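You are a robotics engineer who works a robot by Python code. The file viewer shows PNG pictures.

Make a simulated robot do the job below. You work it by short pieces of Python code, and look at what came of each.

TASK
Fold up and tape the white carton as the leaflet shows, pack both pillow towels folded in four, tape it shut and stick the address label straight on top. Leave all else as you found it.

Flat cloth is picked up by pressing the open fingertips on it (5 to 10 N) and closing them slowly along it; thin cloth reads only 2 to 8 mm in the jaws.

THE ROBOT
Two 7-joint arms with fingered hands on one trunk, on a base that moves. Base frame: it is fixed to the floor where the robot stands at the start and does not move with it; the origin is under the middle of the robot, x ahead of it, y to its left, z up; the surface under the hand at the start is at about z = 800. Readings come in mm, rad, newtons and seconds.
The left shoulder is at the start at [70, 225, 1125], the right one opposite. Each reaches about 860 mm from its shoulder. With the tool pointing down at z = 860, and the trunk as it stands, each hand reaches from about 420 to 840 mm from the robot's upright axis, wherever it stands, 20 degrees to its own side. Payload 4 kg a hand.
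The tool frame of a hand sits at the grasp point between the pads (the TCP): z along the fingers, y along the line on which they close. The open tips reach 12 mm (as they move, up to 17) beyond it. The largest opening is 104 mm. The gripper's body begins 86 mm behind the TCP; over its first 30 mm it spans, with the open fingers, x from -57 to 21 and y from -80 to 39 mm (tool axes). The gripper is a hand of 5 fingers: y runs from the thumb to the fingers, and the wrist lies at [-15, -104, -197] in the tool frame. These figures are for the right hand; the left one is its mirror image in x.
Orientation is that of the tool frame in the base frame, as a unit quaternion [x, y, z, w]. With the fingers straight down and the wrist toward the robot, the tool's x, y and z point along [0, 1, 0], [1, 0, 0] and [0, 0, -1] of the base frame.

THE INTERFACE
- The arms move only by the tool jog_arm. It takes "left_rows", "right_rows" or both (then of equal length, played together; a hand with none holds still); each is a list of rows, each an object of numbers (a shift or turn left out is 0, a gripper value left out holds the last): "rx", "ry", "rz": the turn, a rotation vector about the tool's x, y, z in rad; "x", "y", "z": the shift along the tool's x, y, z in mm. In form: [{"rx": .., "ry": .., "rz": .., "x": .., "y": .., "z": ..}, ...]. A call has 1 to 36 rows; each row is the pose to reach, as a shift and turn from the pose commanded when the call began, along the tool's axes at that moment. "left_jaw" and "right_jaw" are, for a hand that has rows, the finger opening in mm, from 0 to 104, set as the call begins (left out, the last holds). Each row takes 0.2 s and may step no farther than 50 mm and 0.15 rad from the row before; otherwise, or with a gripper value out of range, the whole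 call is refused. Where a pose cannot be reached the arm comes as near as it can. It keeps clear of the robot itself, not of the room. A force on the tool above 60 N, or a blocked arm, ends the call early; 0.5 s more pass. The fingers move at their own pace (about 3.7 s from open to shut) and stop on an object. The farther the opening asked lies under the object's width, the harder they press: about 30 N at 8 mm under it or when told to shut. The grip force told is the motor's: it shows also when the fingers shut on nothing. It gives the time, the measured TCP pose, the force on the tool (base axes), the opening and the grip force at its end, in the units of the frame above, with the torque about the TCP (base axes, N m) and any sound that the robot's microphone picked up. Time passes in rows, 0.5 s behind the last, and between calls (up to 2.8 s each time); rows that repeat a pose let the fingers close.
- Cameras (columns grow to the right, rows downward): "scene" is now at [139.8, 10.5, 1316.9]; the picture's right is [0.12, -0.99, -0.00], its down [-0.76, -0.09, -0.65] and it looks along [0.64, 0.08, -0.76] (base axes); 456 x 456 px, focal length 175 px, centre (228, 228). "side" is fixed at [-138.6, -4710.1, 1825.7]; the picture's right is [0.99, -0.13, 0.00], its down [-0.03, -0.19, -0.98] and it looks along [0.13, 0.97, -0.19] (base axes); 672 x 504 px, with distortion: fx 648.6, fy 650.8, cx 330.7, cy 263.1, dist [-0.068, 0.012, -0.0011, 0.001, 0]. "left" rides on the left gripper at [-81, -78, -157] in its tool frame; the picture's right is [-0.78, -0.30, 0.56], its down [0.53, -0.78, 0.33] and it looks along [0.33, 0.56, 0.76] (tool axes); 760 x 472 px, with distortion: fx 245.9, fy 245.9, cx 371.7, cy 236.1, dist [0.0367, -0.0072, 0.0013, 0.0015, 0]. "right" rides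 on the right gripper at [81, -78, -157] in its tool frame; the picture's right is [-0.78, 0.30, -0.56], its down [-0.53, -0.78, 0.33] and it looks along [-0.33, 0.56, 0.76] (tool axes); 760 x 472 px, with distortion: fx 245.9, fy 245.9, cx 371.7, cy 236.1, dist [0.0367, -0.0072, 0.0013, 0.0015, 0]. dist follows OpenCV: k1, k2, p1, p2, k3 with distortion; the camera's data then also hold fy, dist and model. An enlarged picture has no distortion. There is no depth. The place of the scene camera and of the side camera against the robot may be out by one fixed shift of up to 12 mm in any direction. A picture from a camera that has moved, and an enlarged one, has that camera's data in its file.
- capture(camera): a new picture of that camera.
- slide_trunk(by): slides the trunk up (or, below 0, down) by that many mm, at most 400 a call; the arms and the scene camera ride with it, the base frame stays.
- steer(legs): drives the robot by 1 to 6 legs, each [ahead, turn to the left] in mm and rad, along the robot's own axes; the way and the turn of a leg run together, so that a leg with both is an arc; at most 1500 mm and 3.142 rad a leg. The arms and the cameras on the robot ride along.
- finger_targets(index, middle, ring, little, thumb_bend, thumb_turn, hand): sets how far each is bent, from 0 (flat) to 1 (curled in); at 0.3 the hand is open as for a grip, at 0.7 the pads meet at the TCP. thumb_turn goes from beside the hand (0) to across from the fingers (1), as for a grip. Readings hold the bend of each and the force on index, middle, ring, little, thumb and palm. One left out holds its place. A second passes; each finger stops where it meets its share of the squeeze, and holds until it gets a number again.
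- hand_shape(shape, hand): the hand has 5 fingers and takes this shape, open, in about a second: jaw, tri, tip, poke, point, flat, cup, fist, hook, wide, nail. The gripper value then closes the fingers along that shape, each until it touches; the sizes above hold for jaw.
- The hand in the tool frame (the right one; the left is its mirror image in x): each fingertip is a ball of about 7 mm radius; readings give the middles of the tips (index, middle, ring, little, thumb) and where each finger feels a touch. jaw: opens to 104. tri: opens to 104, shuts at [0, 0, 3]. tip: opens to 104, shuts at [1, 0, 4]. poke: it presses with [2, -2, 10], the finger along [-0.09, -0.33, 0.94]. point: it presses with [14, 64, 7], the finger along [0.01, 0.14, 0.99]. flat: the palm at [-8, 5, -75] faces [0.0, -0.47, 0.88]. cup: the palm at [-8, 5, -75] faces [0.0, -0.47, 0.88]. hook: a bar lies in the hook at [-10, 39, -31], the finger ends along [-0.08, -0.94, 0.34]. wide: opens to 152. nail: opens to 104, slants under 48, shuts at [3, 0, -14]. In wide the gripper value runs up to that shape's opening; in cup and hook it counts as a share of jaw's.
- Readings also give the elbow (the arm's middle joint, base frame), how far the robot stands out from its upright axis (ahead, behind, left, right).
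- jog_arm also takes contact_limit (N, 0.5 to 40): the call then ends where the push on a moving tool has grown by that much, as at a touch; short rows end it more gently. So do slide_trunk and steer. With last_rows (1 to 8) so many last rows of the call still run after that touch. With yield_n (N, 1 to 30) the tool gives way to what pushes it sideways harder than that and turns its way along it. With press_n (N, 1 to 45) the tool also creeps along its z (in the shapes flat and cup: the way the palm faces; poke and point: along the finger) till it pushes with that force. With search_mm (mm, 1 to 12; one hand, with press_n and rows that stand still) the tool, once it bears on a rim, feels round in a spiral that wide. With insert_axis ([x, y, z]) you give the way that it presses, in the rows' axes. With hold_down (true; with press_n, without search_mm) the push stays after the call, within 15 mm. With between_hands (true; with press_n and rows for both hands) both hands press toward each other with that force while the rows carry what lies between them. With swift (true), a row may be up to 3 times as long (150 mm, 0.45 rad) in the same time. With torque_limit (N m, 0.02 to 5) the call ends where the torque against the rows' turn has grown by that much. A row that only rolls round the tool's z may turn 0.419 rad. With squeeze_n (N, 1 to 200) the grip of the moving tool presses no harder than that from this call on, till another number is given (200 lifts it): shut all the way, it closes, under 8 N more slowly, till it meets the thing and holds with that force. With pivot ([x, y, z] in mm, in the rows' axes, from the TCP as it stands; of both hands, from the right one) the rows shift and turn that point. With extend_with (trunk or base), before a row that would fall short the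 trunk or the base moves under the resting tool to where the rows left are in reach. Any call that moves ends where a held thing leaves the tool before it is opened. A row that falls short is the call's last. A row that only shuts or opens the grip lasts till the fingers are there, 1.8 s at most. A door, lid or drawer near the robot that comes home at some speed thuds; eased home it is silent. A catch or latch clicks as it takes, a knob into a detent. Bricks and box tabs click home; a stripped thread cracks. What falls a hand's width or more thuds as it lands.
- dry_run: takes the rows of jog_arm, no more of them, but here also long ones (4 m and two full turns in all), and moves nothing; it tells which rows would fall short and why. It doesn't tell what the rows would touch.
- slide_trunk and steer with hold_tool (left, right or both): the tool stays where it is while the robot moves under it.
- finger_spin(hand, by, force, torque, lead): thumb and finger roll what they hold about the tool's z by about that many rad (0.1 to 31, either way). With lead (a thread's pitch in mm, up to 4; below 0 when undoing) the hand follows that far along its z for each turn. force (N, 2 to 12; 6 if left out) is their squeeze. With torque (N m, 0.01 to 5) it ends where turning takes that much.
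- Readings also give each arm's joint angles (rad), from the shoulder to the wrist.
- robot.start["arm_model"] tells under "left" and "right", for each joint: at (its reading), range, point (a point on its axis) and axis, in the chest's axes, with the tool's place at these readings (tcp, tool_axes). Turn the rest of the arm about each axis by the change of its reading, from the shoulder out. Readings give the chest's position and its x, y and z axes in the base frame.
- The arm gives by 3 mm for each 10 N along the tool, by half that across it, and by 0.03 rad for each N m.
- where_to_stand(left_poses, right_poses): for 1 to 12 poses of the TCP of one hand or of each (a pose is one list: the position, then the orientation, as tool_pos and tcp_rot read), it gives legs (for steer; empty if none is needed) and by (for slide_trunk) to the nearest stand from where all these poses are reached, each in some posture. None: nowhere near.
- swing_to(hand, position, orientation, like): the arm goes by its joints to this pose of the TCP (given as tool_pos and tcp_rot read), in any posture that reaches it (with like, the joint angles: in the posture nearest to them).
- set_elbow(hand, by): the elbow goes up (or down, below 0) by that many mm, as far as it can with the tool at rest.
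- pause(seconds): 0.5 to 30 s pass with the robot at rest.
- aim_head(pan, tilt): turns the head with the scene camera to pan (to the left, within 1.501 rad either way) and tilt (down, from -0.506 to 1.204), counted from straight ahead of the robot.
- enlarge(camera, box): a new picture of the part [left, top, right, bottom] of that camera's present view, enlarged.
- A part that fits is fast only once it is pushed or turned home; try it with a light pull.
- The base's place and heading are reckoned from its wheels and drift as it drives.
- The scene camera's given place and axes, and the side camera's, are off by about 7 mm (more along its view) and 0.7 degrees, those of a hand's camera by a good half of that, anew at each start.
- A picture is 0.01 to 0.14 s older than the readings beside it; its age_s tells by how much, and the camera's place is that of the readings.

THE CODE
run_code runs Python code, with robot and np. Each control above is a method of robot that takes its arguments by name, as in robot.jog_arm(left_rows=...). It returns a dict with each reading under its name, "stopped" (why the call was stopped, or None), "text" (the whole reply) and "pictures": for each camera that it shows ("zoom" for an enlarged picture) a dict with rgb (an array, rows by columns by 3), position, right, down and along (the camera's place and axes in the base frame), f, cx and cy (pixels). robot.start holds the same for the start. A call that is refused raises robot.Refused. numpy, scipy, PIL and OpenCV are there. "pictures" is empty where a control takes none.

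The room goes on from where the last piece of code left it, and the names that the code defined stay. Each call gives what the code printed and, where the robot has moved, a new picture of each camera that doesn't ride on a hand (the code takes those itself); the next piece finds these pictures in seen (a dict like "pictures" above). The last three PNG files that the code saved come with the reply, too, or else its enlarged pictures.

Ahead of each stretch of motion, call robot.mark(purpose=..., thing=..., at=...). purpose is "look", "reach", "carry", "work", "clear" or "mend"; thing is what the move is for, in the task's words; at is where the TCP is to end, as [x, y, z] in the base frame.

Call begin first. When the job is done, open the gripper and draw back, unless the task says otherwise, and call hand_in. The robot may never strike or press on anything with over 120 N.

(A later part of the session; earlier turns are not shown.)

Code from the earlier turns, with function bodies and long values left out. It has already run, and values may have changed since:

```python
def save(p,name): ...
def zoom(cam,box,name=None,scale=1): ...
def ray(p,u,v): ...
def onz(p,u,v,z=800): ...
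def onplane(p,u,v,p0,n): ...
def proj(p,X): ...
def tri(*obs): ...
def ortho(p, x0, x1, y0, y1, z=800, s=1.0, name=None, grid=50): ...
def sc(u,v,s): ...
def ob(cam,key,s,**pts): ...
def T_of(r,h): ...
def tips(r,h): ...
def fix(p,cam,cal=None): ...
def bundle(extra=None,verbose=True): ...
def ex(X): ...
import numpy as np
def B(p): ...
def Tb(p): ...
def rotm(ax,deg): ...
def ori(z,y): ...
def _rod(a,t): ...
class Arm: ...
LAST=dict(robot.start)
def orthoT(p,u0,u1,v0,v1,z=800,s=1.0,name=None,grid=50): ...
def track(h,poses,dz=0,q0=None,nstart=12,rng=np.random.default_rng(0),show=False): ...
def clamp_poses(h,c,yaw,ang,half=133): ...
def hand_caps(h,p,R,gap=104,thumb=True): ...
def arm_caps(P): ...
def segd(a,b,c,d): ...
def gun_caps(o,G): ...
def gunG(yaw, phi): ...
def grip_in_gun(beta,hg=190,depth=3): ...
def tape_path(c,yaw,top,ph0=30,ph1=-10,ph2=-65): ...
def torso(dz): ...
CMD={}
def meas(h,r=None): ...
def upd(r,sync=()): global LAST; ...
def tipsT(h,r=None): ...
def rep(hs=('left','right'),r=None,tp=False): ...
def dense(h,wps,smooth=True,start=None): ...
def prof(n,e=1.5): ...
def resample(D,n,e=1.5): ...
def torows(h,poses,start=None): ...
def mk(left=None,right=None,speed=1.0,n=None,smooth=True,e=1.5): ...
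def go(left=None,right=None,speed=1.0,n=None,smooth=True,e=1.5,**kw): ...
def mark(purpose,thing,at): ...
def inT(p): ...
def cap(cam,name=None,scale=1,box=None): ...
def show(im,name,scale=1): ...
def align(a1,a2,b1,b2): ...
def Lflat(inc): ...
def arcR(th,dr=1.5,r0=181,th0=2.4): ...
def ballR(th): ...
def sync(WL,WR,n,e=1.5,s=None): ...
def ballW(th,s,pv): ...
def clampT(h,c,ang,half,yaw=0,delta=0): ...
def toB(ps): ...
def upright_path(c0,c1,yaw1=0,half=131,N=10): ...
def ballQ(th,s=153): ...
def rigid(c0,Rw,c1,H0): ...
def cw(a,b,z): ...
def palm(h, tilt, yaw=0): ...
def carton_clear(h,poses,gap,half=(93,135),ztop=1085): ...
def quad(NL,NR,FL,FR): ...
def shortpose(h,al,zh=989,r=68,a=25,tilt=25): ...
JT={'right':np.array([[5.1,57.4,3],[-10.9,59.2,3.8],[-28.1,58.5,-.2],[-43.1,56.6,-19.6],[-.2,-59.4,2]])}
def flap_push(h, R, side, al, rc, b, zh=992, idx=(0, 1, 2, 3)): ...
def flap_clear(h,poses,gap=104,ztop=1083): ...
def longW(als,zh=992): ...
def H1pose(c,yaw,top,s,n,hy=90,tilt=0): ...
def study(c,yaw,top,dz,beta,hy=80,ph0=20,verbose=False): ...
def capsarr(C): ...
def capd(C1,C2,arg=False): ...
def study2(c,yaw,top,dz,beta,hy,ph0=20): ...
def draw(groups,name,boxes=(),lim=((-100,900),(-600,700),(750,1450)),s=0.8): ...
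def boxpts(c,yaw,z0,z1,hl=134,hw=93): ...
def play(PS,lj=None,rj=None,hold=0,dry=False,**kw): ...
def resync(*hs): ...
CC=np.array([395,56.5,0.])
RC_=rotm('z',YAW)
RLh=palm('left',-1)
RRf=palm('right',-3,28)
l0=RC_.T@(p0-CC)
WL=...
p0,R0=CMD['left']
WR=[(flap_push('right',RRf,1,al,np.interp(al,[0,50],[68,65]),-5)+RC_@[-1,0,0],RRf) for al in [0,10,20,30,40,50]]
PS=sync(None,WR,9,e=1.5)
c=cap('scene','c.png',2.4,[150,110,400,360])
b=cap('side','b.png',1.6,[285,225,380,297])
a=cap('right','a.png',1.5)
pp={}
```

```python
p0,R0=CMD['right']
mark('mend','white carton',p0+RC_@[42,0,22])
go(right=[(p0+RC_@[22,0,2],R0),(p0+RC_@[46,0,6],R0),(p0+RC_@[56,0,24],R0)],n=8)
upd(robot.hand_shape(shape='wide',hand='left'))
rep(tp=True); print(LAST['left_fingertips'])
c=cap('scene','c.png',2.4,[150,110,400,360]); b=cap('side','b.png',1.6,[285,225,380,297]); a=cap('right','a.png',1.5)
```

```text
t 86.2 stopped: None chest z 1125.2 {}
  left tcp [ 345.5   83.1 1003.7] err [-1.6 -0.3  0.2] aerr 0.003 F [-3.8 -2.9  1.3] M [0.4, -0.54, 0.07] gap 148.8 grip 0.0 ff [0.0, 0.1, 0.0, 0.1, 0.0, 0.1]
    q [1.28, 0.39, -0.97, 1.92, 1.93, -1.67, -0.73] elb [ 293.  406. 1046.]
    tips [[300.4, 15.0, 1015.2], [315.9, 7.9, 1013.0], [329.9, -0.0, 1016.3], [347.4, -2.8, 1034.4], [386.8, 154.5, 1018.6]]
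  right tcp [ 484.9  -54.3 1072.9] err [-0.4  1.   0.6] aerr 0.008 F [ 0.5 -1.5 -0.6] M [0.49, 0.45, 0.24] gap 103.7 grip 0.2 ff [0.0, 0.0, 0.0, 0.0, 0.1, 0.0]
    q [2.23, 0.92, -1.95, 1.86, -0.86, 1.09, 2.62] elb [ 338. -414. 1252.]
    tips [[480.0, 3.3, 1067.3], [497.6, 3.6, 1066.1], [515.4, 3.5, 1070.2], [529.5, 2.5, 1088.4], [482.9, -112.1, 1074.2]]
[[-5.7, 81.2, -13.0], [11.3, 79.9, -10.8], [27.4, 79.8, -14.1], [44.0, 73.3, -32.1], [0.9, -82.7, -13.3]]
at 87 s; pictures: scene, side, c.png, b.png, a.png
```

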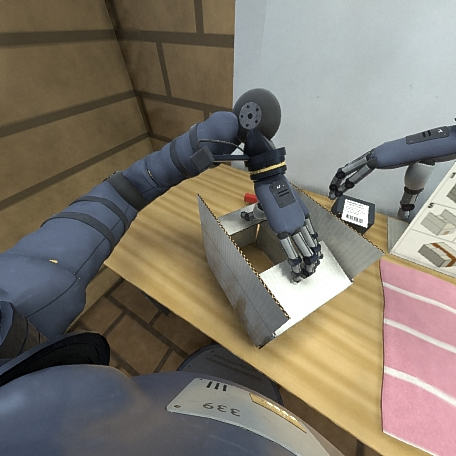

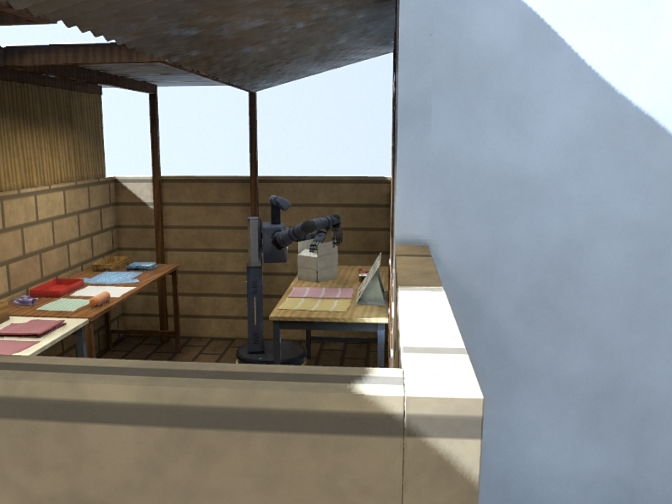

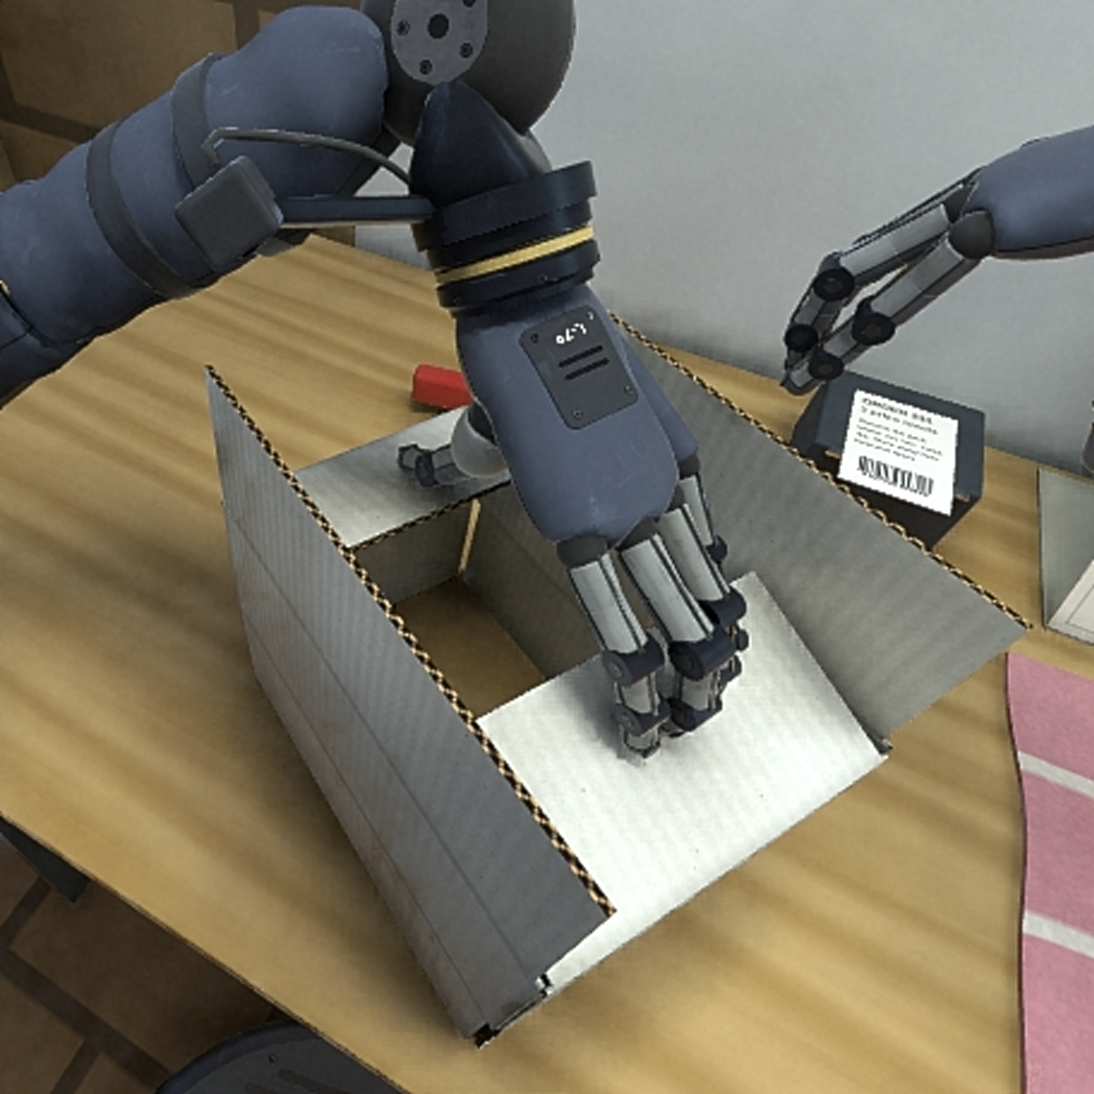

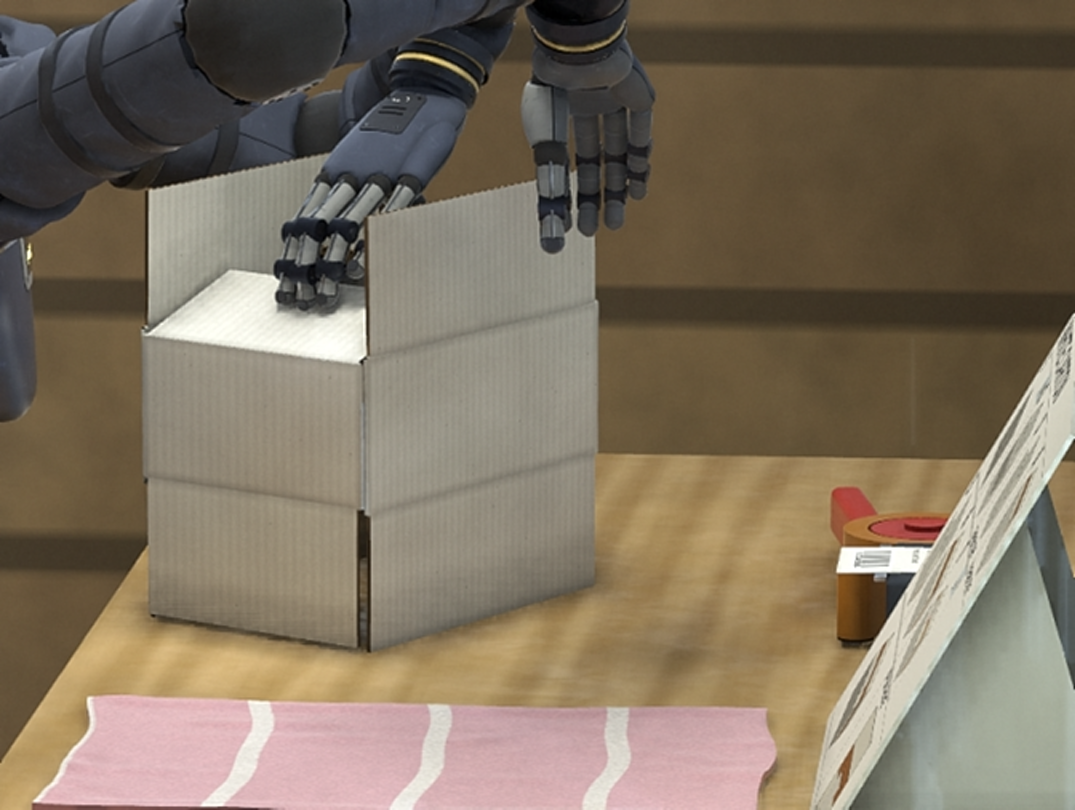

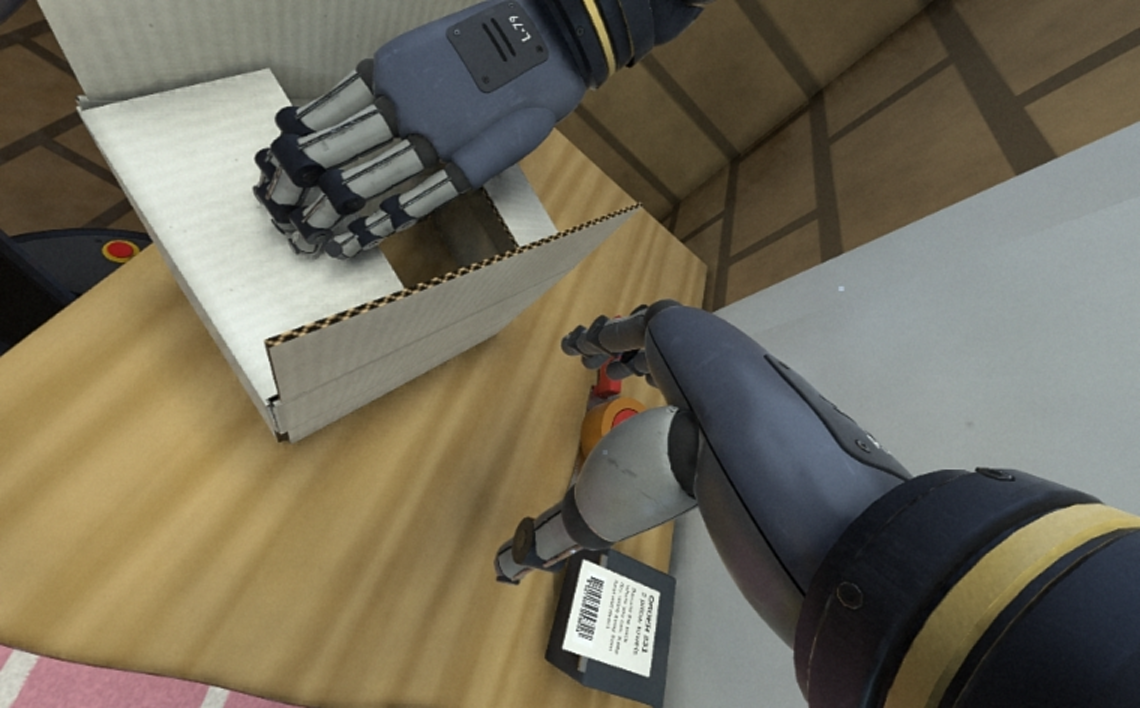

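```python
rep()
pp={}
for n,(u,v),(us,vs) in [('NR',(545,986),(145,331)),('FR',(888,748),(365,358)),('tFR',(1031,626),(367,215)),('tNR',(613,912),(148,188)),('bNR',(482,1044),(151,615))]:
    pp[n],e=tri((c,u/2.4,v/2.4),(b,us/1.6,vs/1.6)); print(n,pp[n],e,RC_.T@(pp[n]-CC))
X,e=tri((a,640/1.5,204/1.5),(c,612/2.4,312/2.4)); print('tFL',X,e,RC_.T@(X-CC))
X=onz(a,640/1.5,204/1.5,1083); print('tFL',X,RC_.T@(X-CC))
X=onz(c,208/2.4,366/2.4,1083); print('tNL',X,RC_.T@(X-CC))
print([RC_.T@(t-CC) for t in tipsT('left')])
```

```text
t 86.2 stopped: None chest z 1125.2 {}
  left tcp [ 345.5   83.1 1003.7] err [-1.6 -0.3  0.2] aerr 0.003 F [-3.8 -2.9  1.3] M [0.4, -0.54, 0.07] gap 148.8 grip 0.0 ff [0.0, 0.1, 0.0, 0.1, 0.0, 0.1]
    q [1.28, 0.39, -0.97, 1.92, 1.93, -1.67, -0.73] elb [ 293.  406. 1046.]
  right tcp [ 484.9  -54.3 1072.9] err [-0.4  1.   0.6] aerr 0.008 F [ 0.5 -1.5 -0.6] M [0.49, 0.45, 0.24] gap 103.7 grip 0.2 ff [0.0, 0.0, 0.0, 0.0, 0.1, 0.0]
    q [2.23, 0.92, -1.95, 1.86, -0.86, 1.09, 2.62] elb [ 338. -414. 1252.]
NR [210.3  14.7 990.3] [0.3, 0.3] [-140.6 -126.8  990.3]
FR [363.8 -80.9 992. ] [0.4, 0.4] [  40.  -135.1  992. ]
tFR [ 364.9  -77.2 1083.6] [0.4, 0.4] [  39.2 -131.3 1083.6]
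tNR [ 212.    18.  1083.8] [0.2, 0.2] [-140.7 -123.1 1083.8]
bNR [214.    9.2 802.3] [0.7, 0.7] [-134.7 -129.9  802.3]
tFL [ 467.3   97.3 1096.2] [12.2, 12.2] [  43.    71.  1096.2]
tFL [ 486.4  140.3 1083. ] [  38.7  117.9 1083. ]
tNL [ 337.8  235.6 1083. ] [-137.6  128.2 1083. ]
[array([ -62.2,  -82.4, 1015.2]), array([ -45.2,  -81.1, 1013. ]), array([ -29.1,  -81.1, 1016.3]), array([ -12.4,  -75. , 1034.4]), array([ -55.1,   81.4, 1018.6])]
at 87 s; pictures: none, as the robot has not moved
```

```python
CC=CC+RC_@[-50,-3,0]; print(CC)
RLh=palm('left',0.3); RRf=palm('right',-3,40)
pR=flap_push('right',RRf,1,0,80,-8)+RC_@[6,0,0]
WL=[(cw(-52,0,1007),RLh),(cw(-53,0,990),RLh),(cw(-53,0,968.5),RLh)]
WR=[(pR+RC_@[15,0,0],RRf),(pR+RC_@[4,0,0],RRf),(pR,RRf)]
PS=sync(WL,WR,9,e=1.5,s=[0,1.3,2,3])
r=play(PS,dry=True)
if 'every row' in r['text']:
    mark('work','short bottom flaps',WL[-1][0])
    play(PS); rep(tp=True)
    c=cap('scene','c.png',2.4,[150,110,400,360]); b=cap('side','b.png',1.6,[285,225,380,297]); a=cap('right','a.png',1.5)
```

```text
[349.9  78.4   0. ]
dry 9 rows: every row is in reach
t 88.8 stopped: None chest z 1125.2 {}
  left tcp [302.1 103.8 971.7] err [-1.6 -0.5  3.2] aerr 0.004 F [-1.1 -0.7  7.9] M [0.08, -0.1, 0.07] gap 152.0 grip 0.1 ff [0.1, 4.5, 0.0, 0.1, 2.6, 0.1]
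    q [1.16, 0.52, -0.95, 2.11, 1.92, -1.61, -0.71] elb [ 259.  437. 1017.]
    tips [[256.6, 35.7, 986.7], [269.7, 24.1, 986.3], [284.7, 16.8, 989.4], [304.8, 13.0, 1010.4], [344.1, 176.3, 986.4]]
  right tcp [ 454.6  -35.4 1078.8] err [-0.3  0.9  0.8] aerr 0.007 F [ 0.5 -0.9 -0.1] M [0.34, 0.24, 0.17] gap 103.7 grip 0.0 ff [0.0, 0.0, 0.0, 0.0, 0.0, 0.0]
    q [2.2, 0.87, -1.88, 1.87, -0.79, 1.15, 2.49] elb [ 348. -401. 1254.]
    tips [[437.8, 19.9, 1073.3], [454.9, 23.9, 1072.0], [472.3, 27.5, 1076.2], [486.4, 29.5, 1094.4], [464.7, -92.3, 1080.0]]
  >> left joints allow a turn about the tool's z of: [2.618, -1.047]
  >> right joints allow a turn about the tool's z of: [0.524, -5.76]
at 89 s; pictures: scene, side, c.png, b.png, a.png
```

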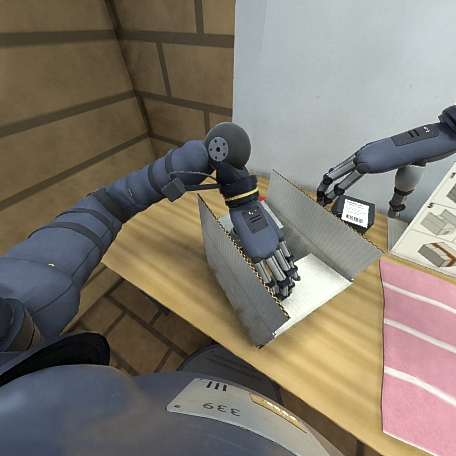

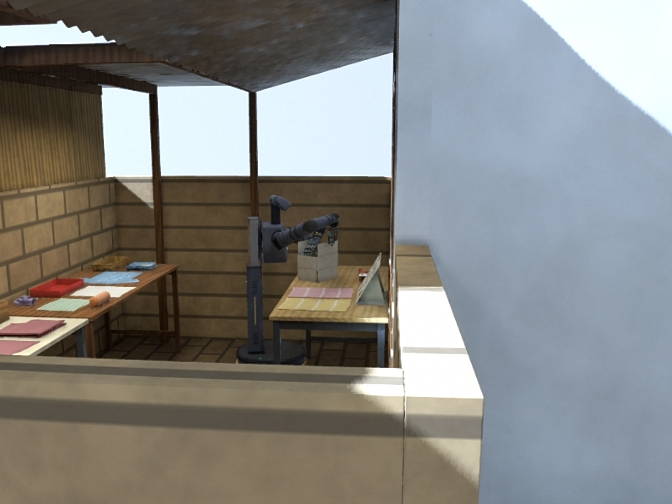

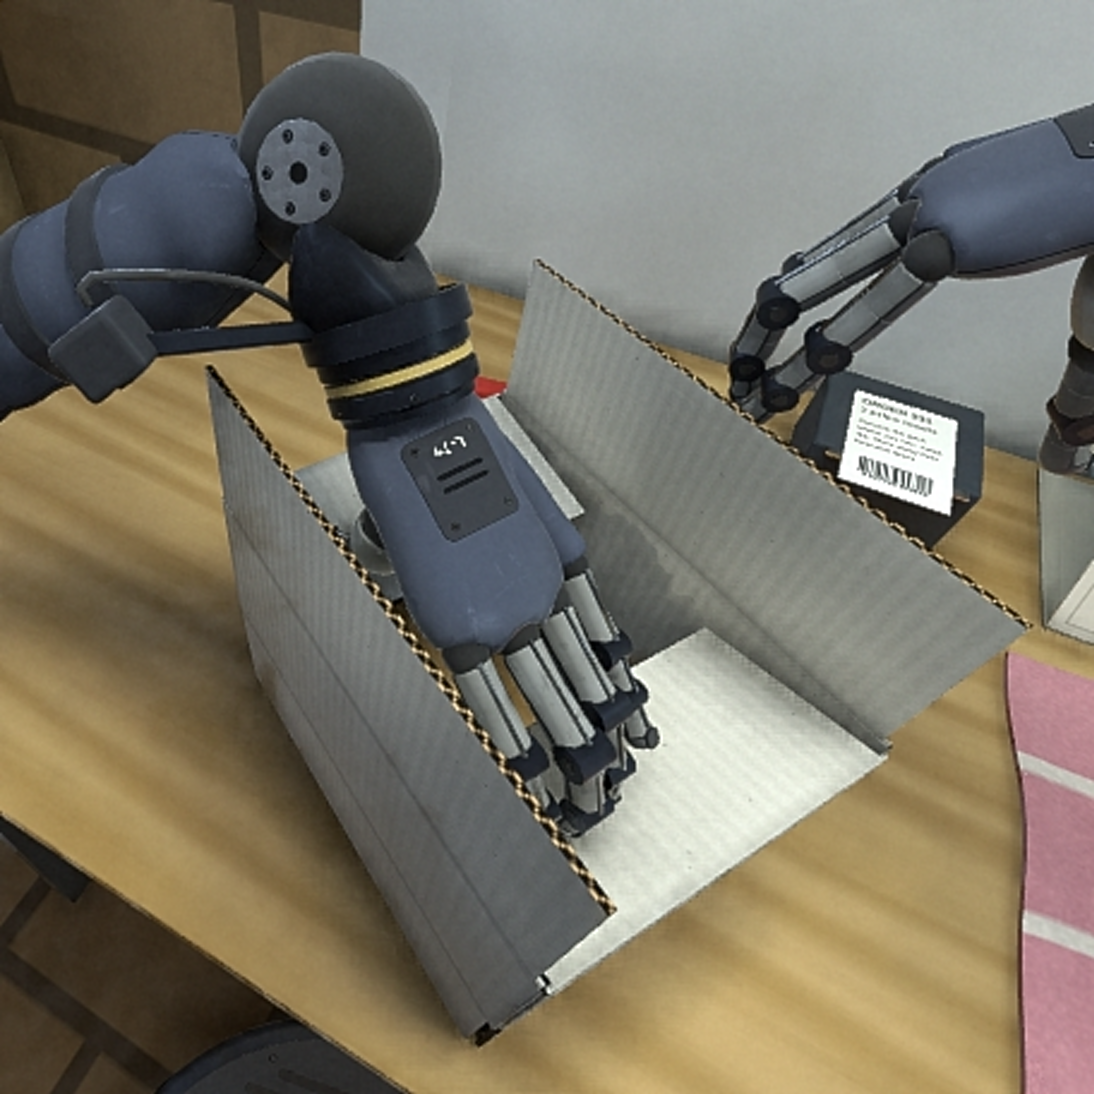

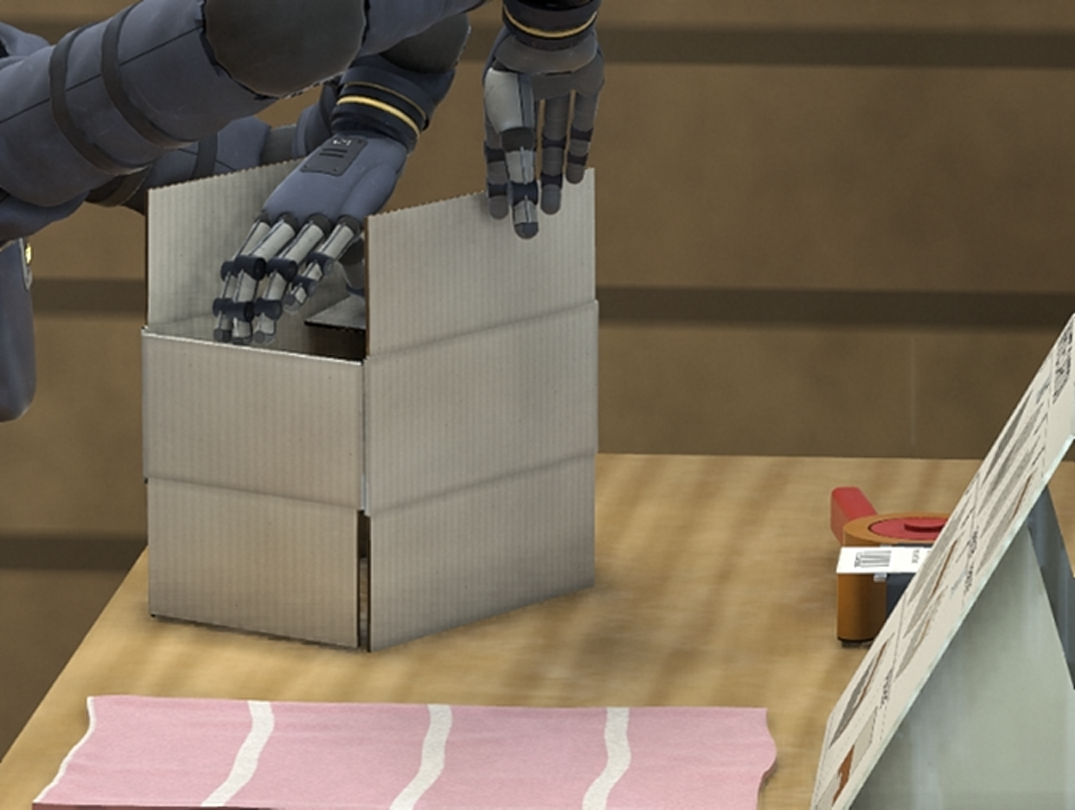

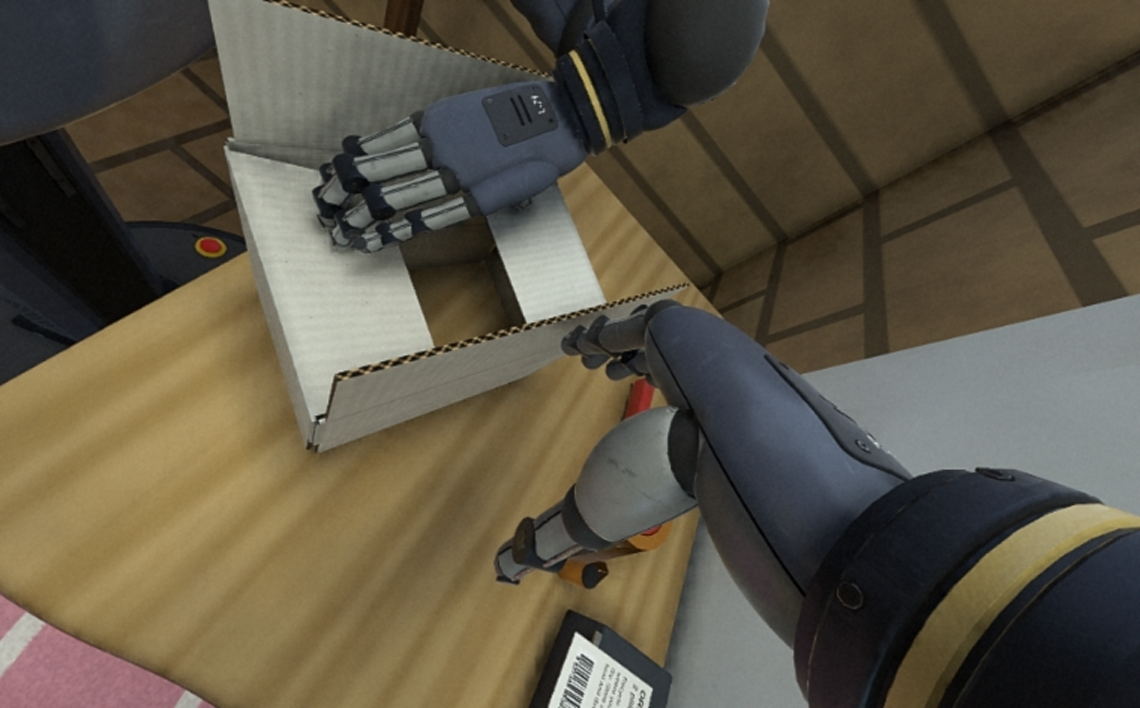

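```python
def farW(als): return [(flap_push('right',RRf,1,al,np.interp(al,[0,25,90],[80,75,72]),-8)+[0,0,-.5],RRf) for al in als]
WR=farW([0,8,16,24])
mark('work','long bottom flaps',WR[-1][0])
play(sync(None,WR,7,e=1.5)); rep(tp=True)
c=cap('scene','c.png',2.4,[150,110,400,360]); b=cap('side','b.png',1.6,[285,225,380,297]); a=cap('right','a.png',1.5)
```

```text
t 90.7 stopped: None chest z 1125.1 {}
  left tcp [301.8 104.  971.1] err [-1.9 -0.3  2.6] aerr 0.004 F [-3.2  1.7  7.4] M [0.14, -0.17, 0.06] gap 151.4 grip 0.0 ff [0.1, 3.8, 0.0, 0.0, 2.9, 0.1]
    q [1.16, 0.52, -0.95, 2.11, 1.92, -1.62, -0.71] elb [ 259.  438. 1017.]
    tips [[256.1, 36.0, 986.0], [270.7, 29.2, 983.3], [284.2, 17.0, 988.6], [304.3, 13.2, 1009.6], [342.1, 178.0, 985.2]]
  right tcp [ 423.3  -17.5 1072.8] err [1.1 0.4 2.1] aerr 0.013 F [ 3.9 -5.5  2.4] M [0.64, 0.33, -0.17] gap 102.3 grip 0.0 ff [5.4, 0.0, 0.0, 0.0, 0.0, 0.0]
    q [2.24, 0.86, -1.91, 1.98, -0.8, 1.05, 2.58] elb [ 345. -399. 1264.]
    tips [[407.6, 37.9, 1067.6], [424.1, 41.8, 1066.3], [441.5, 45.2, 1070.5], [455.6, 47.0, 1088.7], [433.0, -74.5, 1073.8]]
  >> right joints allow a turn about the tool's z of: [0.349, -5.76]
at 91 s; pictures: scene, side, c.png, b.png, a.png
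```

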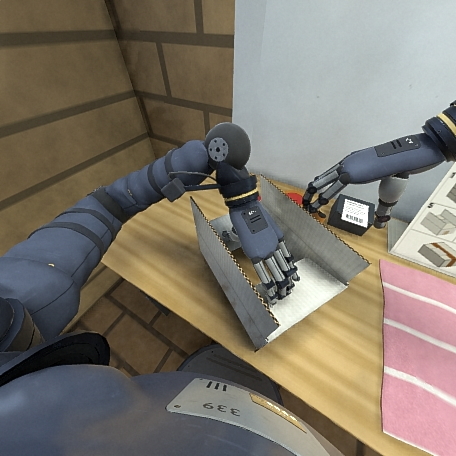

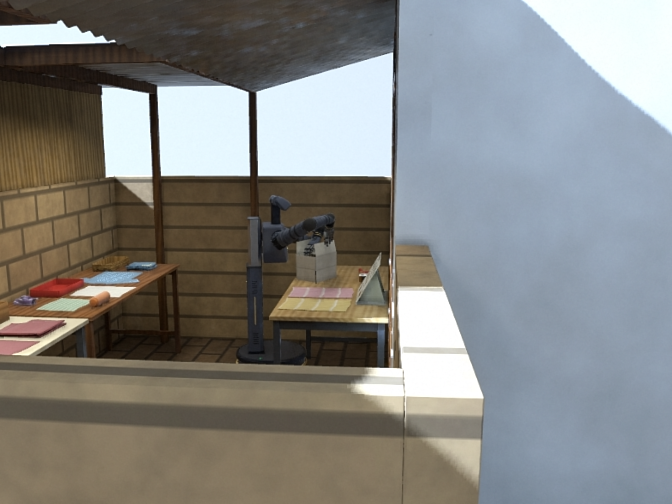

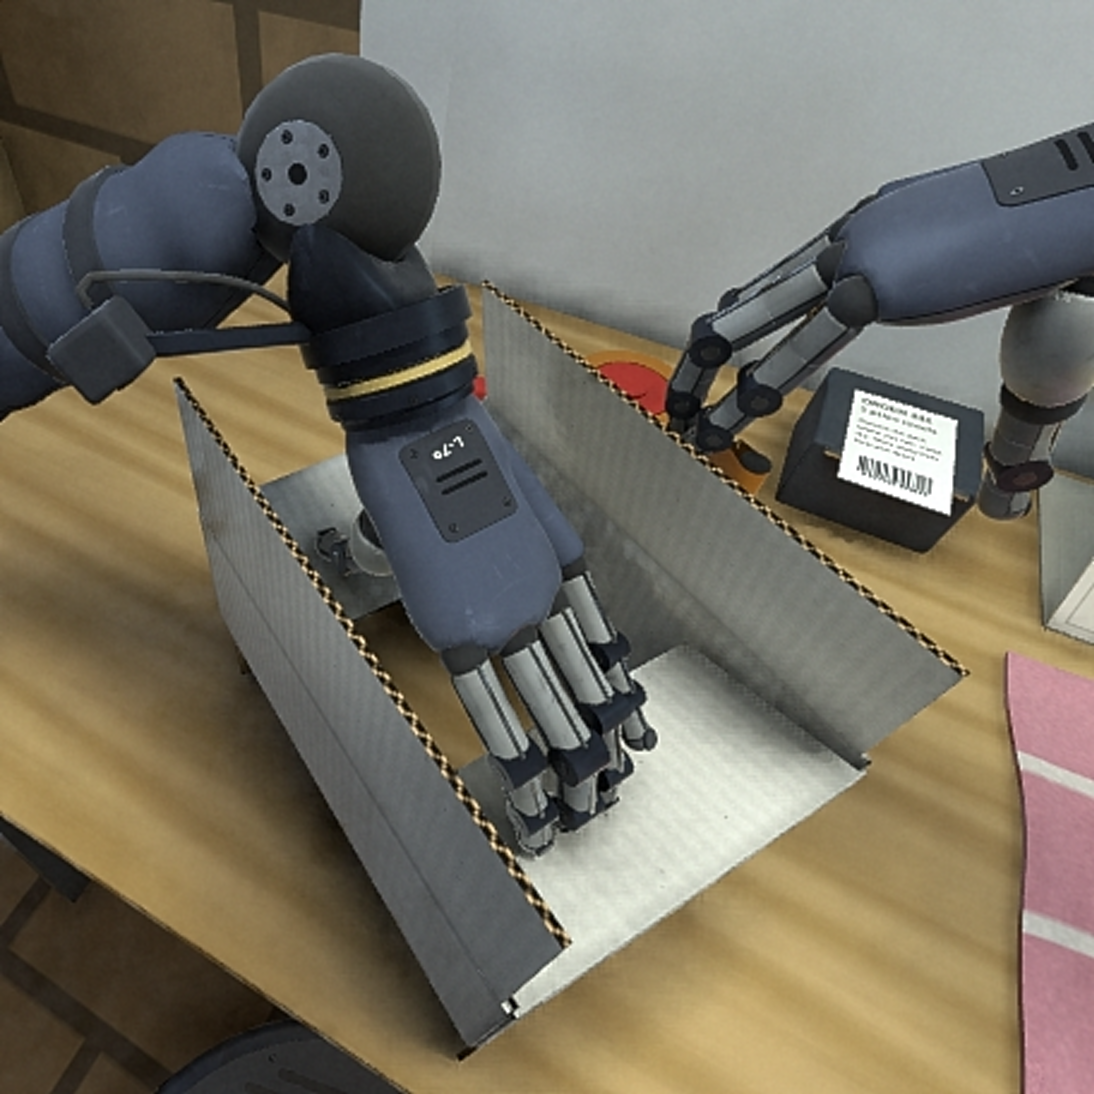

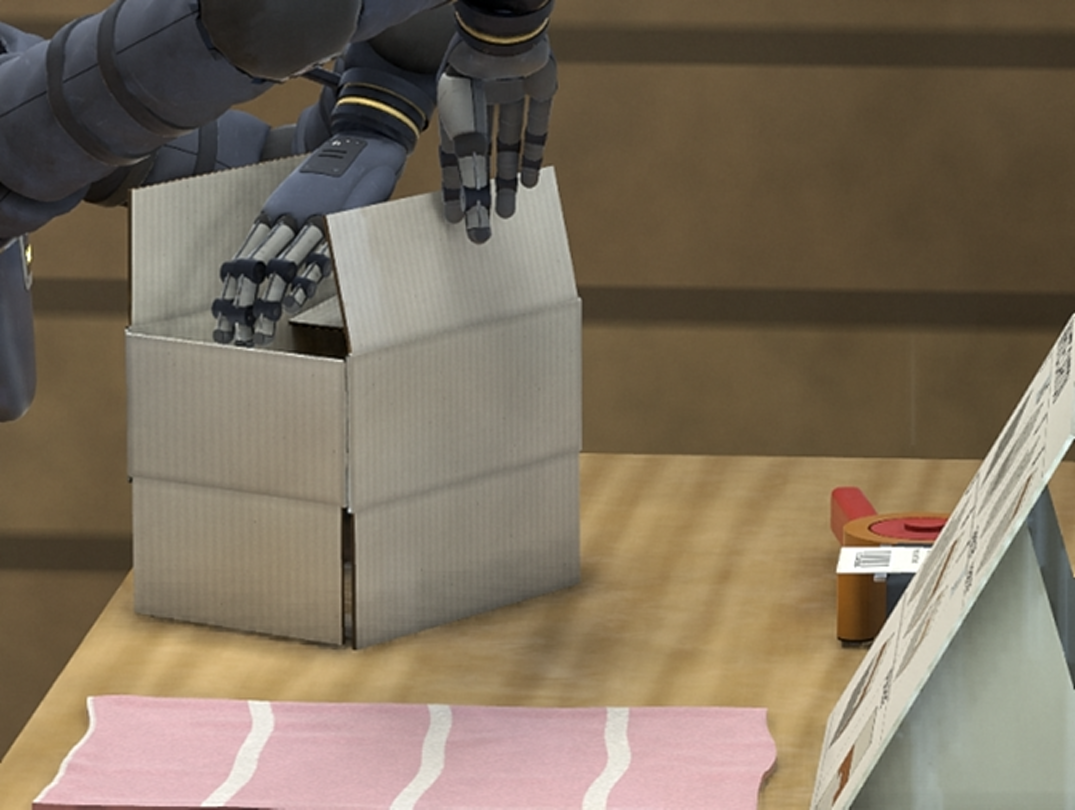

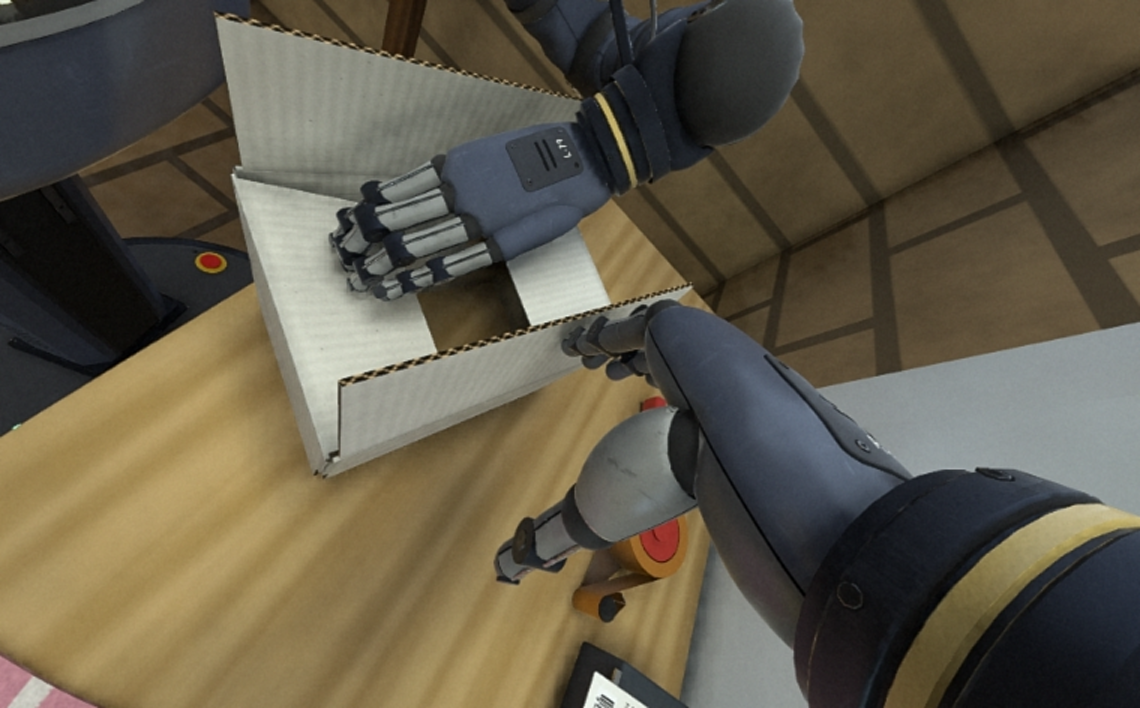

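```python
pp={}
for n,(u,v),(us,vs) in [('NR',(509,1009),(128,331)),('FR',(868,765),(349,357)),('tFR',(968,672),(327,213)),('tFL',(486,282),(554,167))]:
    pp[n],e=tri((c,u/2.4,v/2.4),(b,us/1.6,vs/1.6)); print(n,pp[n],e,RC_.T@(pp[n]-CC))
CC=CC+RC_@[-13,0,0]
RRs=RC_@rotm('y',-30)@RC_.T@RRf
def edgepose(al,pre,R=None,zh=992,s=-8):
    R=RRs if R is None else R
    t=np.radians(al); cn=90-91.5*np.sin(t)+3.5*np.cos(t); cz=zh+91.5*np.cos(t)+3.5*np.sin(t)
    return cw(cn+10,s,cz-1.5-pre)-R@JT['right'][0],R
print(RC_.T@(tipsT('right')[0]-CC))
p12=edgepose(12,0)[0]
WR=[(p12+RC_@[7,0,1],RRs),edgepose(13,3),edgepose(20,6),edgepose(30,7)]
PS=sync(None,WR,13,e=1.5,s=[0,4,5.5,7,9])
print([round(capd(hand_caps('left',*CMD['left']),hand_caps('right',*w))) for w in WR])
print([RC_.T@(p+R@JT['right'][0]-CC) for p,R in PS['right']])
r=play(PS,dry=True)
```

```text
NR [198.   22.6 988.6] [0.3, 0.3] [-105.2 -122.9  988.6]
FR [352.5 -75.  991.2] [0.8, 0.8] [  77.3 -132.4  991.2]
tFR [ 337.3  -60.9 1081.7] [0.6, 0.6] [  57.2 -127.6 1081.7]
tFL [ 465.4  157.1 1079.6] [0.5, 0.5] [  62.1  125.1 1079.6]
[  83.1   -7.1 1067.6]
[55, 45, 33, 17]
[array([  82.8,   -8.1, 1067.8]), array([  83.9,   -8. , 1075.4]), array([  85.4,   -8. , 1080.6]), array([  87.2,   -8. , 1083.4]), array([  89.3,   -8. , 1083.6]), array([  91.3,   -8. , 1081.7]), array([  87.3,   -8. , 1079.7]), array([  81.8,   -8. , 1076.9]), array([  76.2,   -8. , 1073.9]), array([  70.5,   -8. , 1070.9]), array([  64.9,   -8. , 1068.1]), array([  59.2,   -8. , 1065.4]), array([  57.3,   -8. , 1064.5])]
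dry 13 rows: every row is in reach
at 91 s; pictures: scene, side
```

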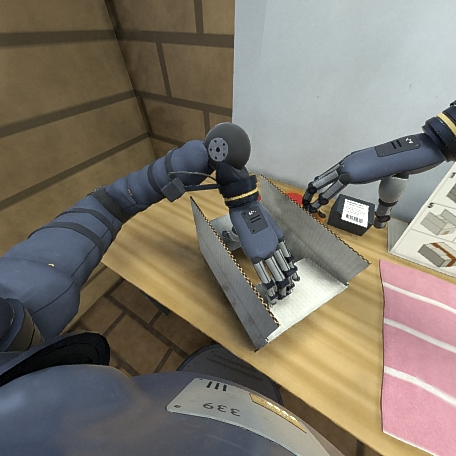

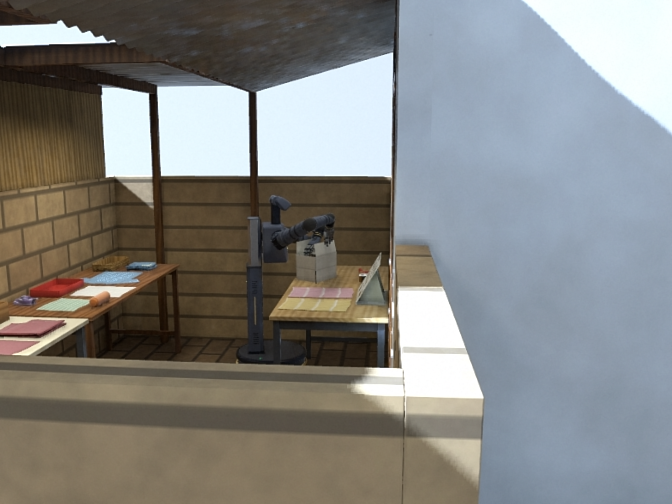

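```python
WR=[(p12+RC_@[7,0,-2],RRs),edgepose(13,4),edgepose(20,7),edgepose(30,8)]
PS=sync(None,WR,13,e=1.5,s=[0,4,5.5,7,9])
mark('work','long bottom flaps',WR[-1][0])
play(PS); rep(tp=True)
c=cap('scene','c.png',2.4,[150,110,400,360]); b=cap('side','b.png',1.6,[285,225,380,297]); a=cap('right','a.png',1.5)
```

```text
t 93.9 stopped: None chest z 1125.1 {}
  left tcp [301.3 104.1 969.9] err [-2.4 -0.2  1.4] aerr 0.005 F [-1.4  1.3  4.1] M [-0.09, 0.02, -0.08] gap 152.0 grip 0.0 ff [0.1, 3.0, 0.0, 0.0, 0.8, 0.0]
    q [1.15, 0.52, -0.96, 2.11, 1.92, -1.61, -0.71] elb [ 259.  438. 1016.]
    tips [[255.7, 36.1, 984.9], [270.0, 26.3, 984.6], [283.8, 17.2, 987.6], [303.8, 13.4, 1008.6], [343.9, 176.4, 985.5]]
  right tcp [ 394.     0.5 1092.3] err [1.1 1.9 3.3] aerr 0.015 F [ 2.7 -1.9  4.6] M [0.47, -0.14, 0.04] gap 101.0 grip 0.0 ff [6.1, 0.0, 0.0, 0.0, 0.0, 0.0]
    q [2.53, 0.61, -1.93, 2.2, -1.15, 1.05, 2.98] elb [ 314. -342. 1351.]
    tips [[386.6, 43.6, 1068.3], [401.2, 56.3, 1072.4], [415.2, 61.6, 1082.8], [420.0, 68.6, 1104.3], [398.8, -53.8, 1111.4]]
  >> right joints allow a turn about the tool's z of: [0.175, -6.109]
at 94 s; pictures: scene, side, c.png, b.png, a.png
```

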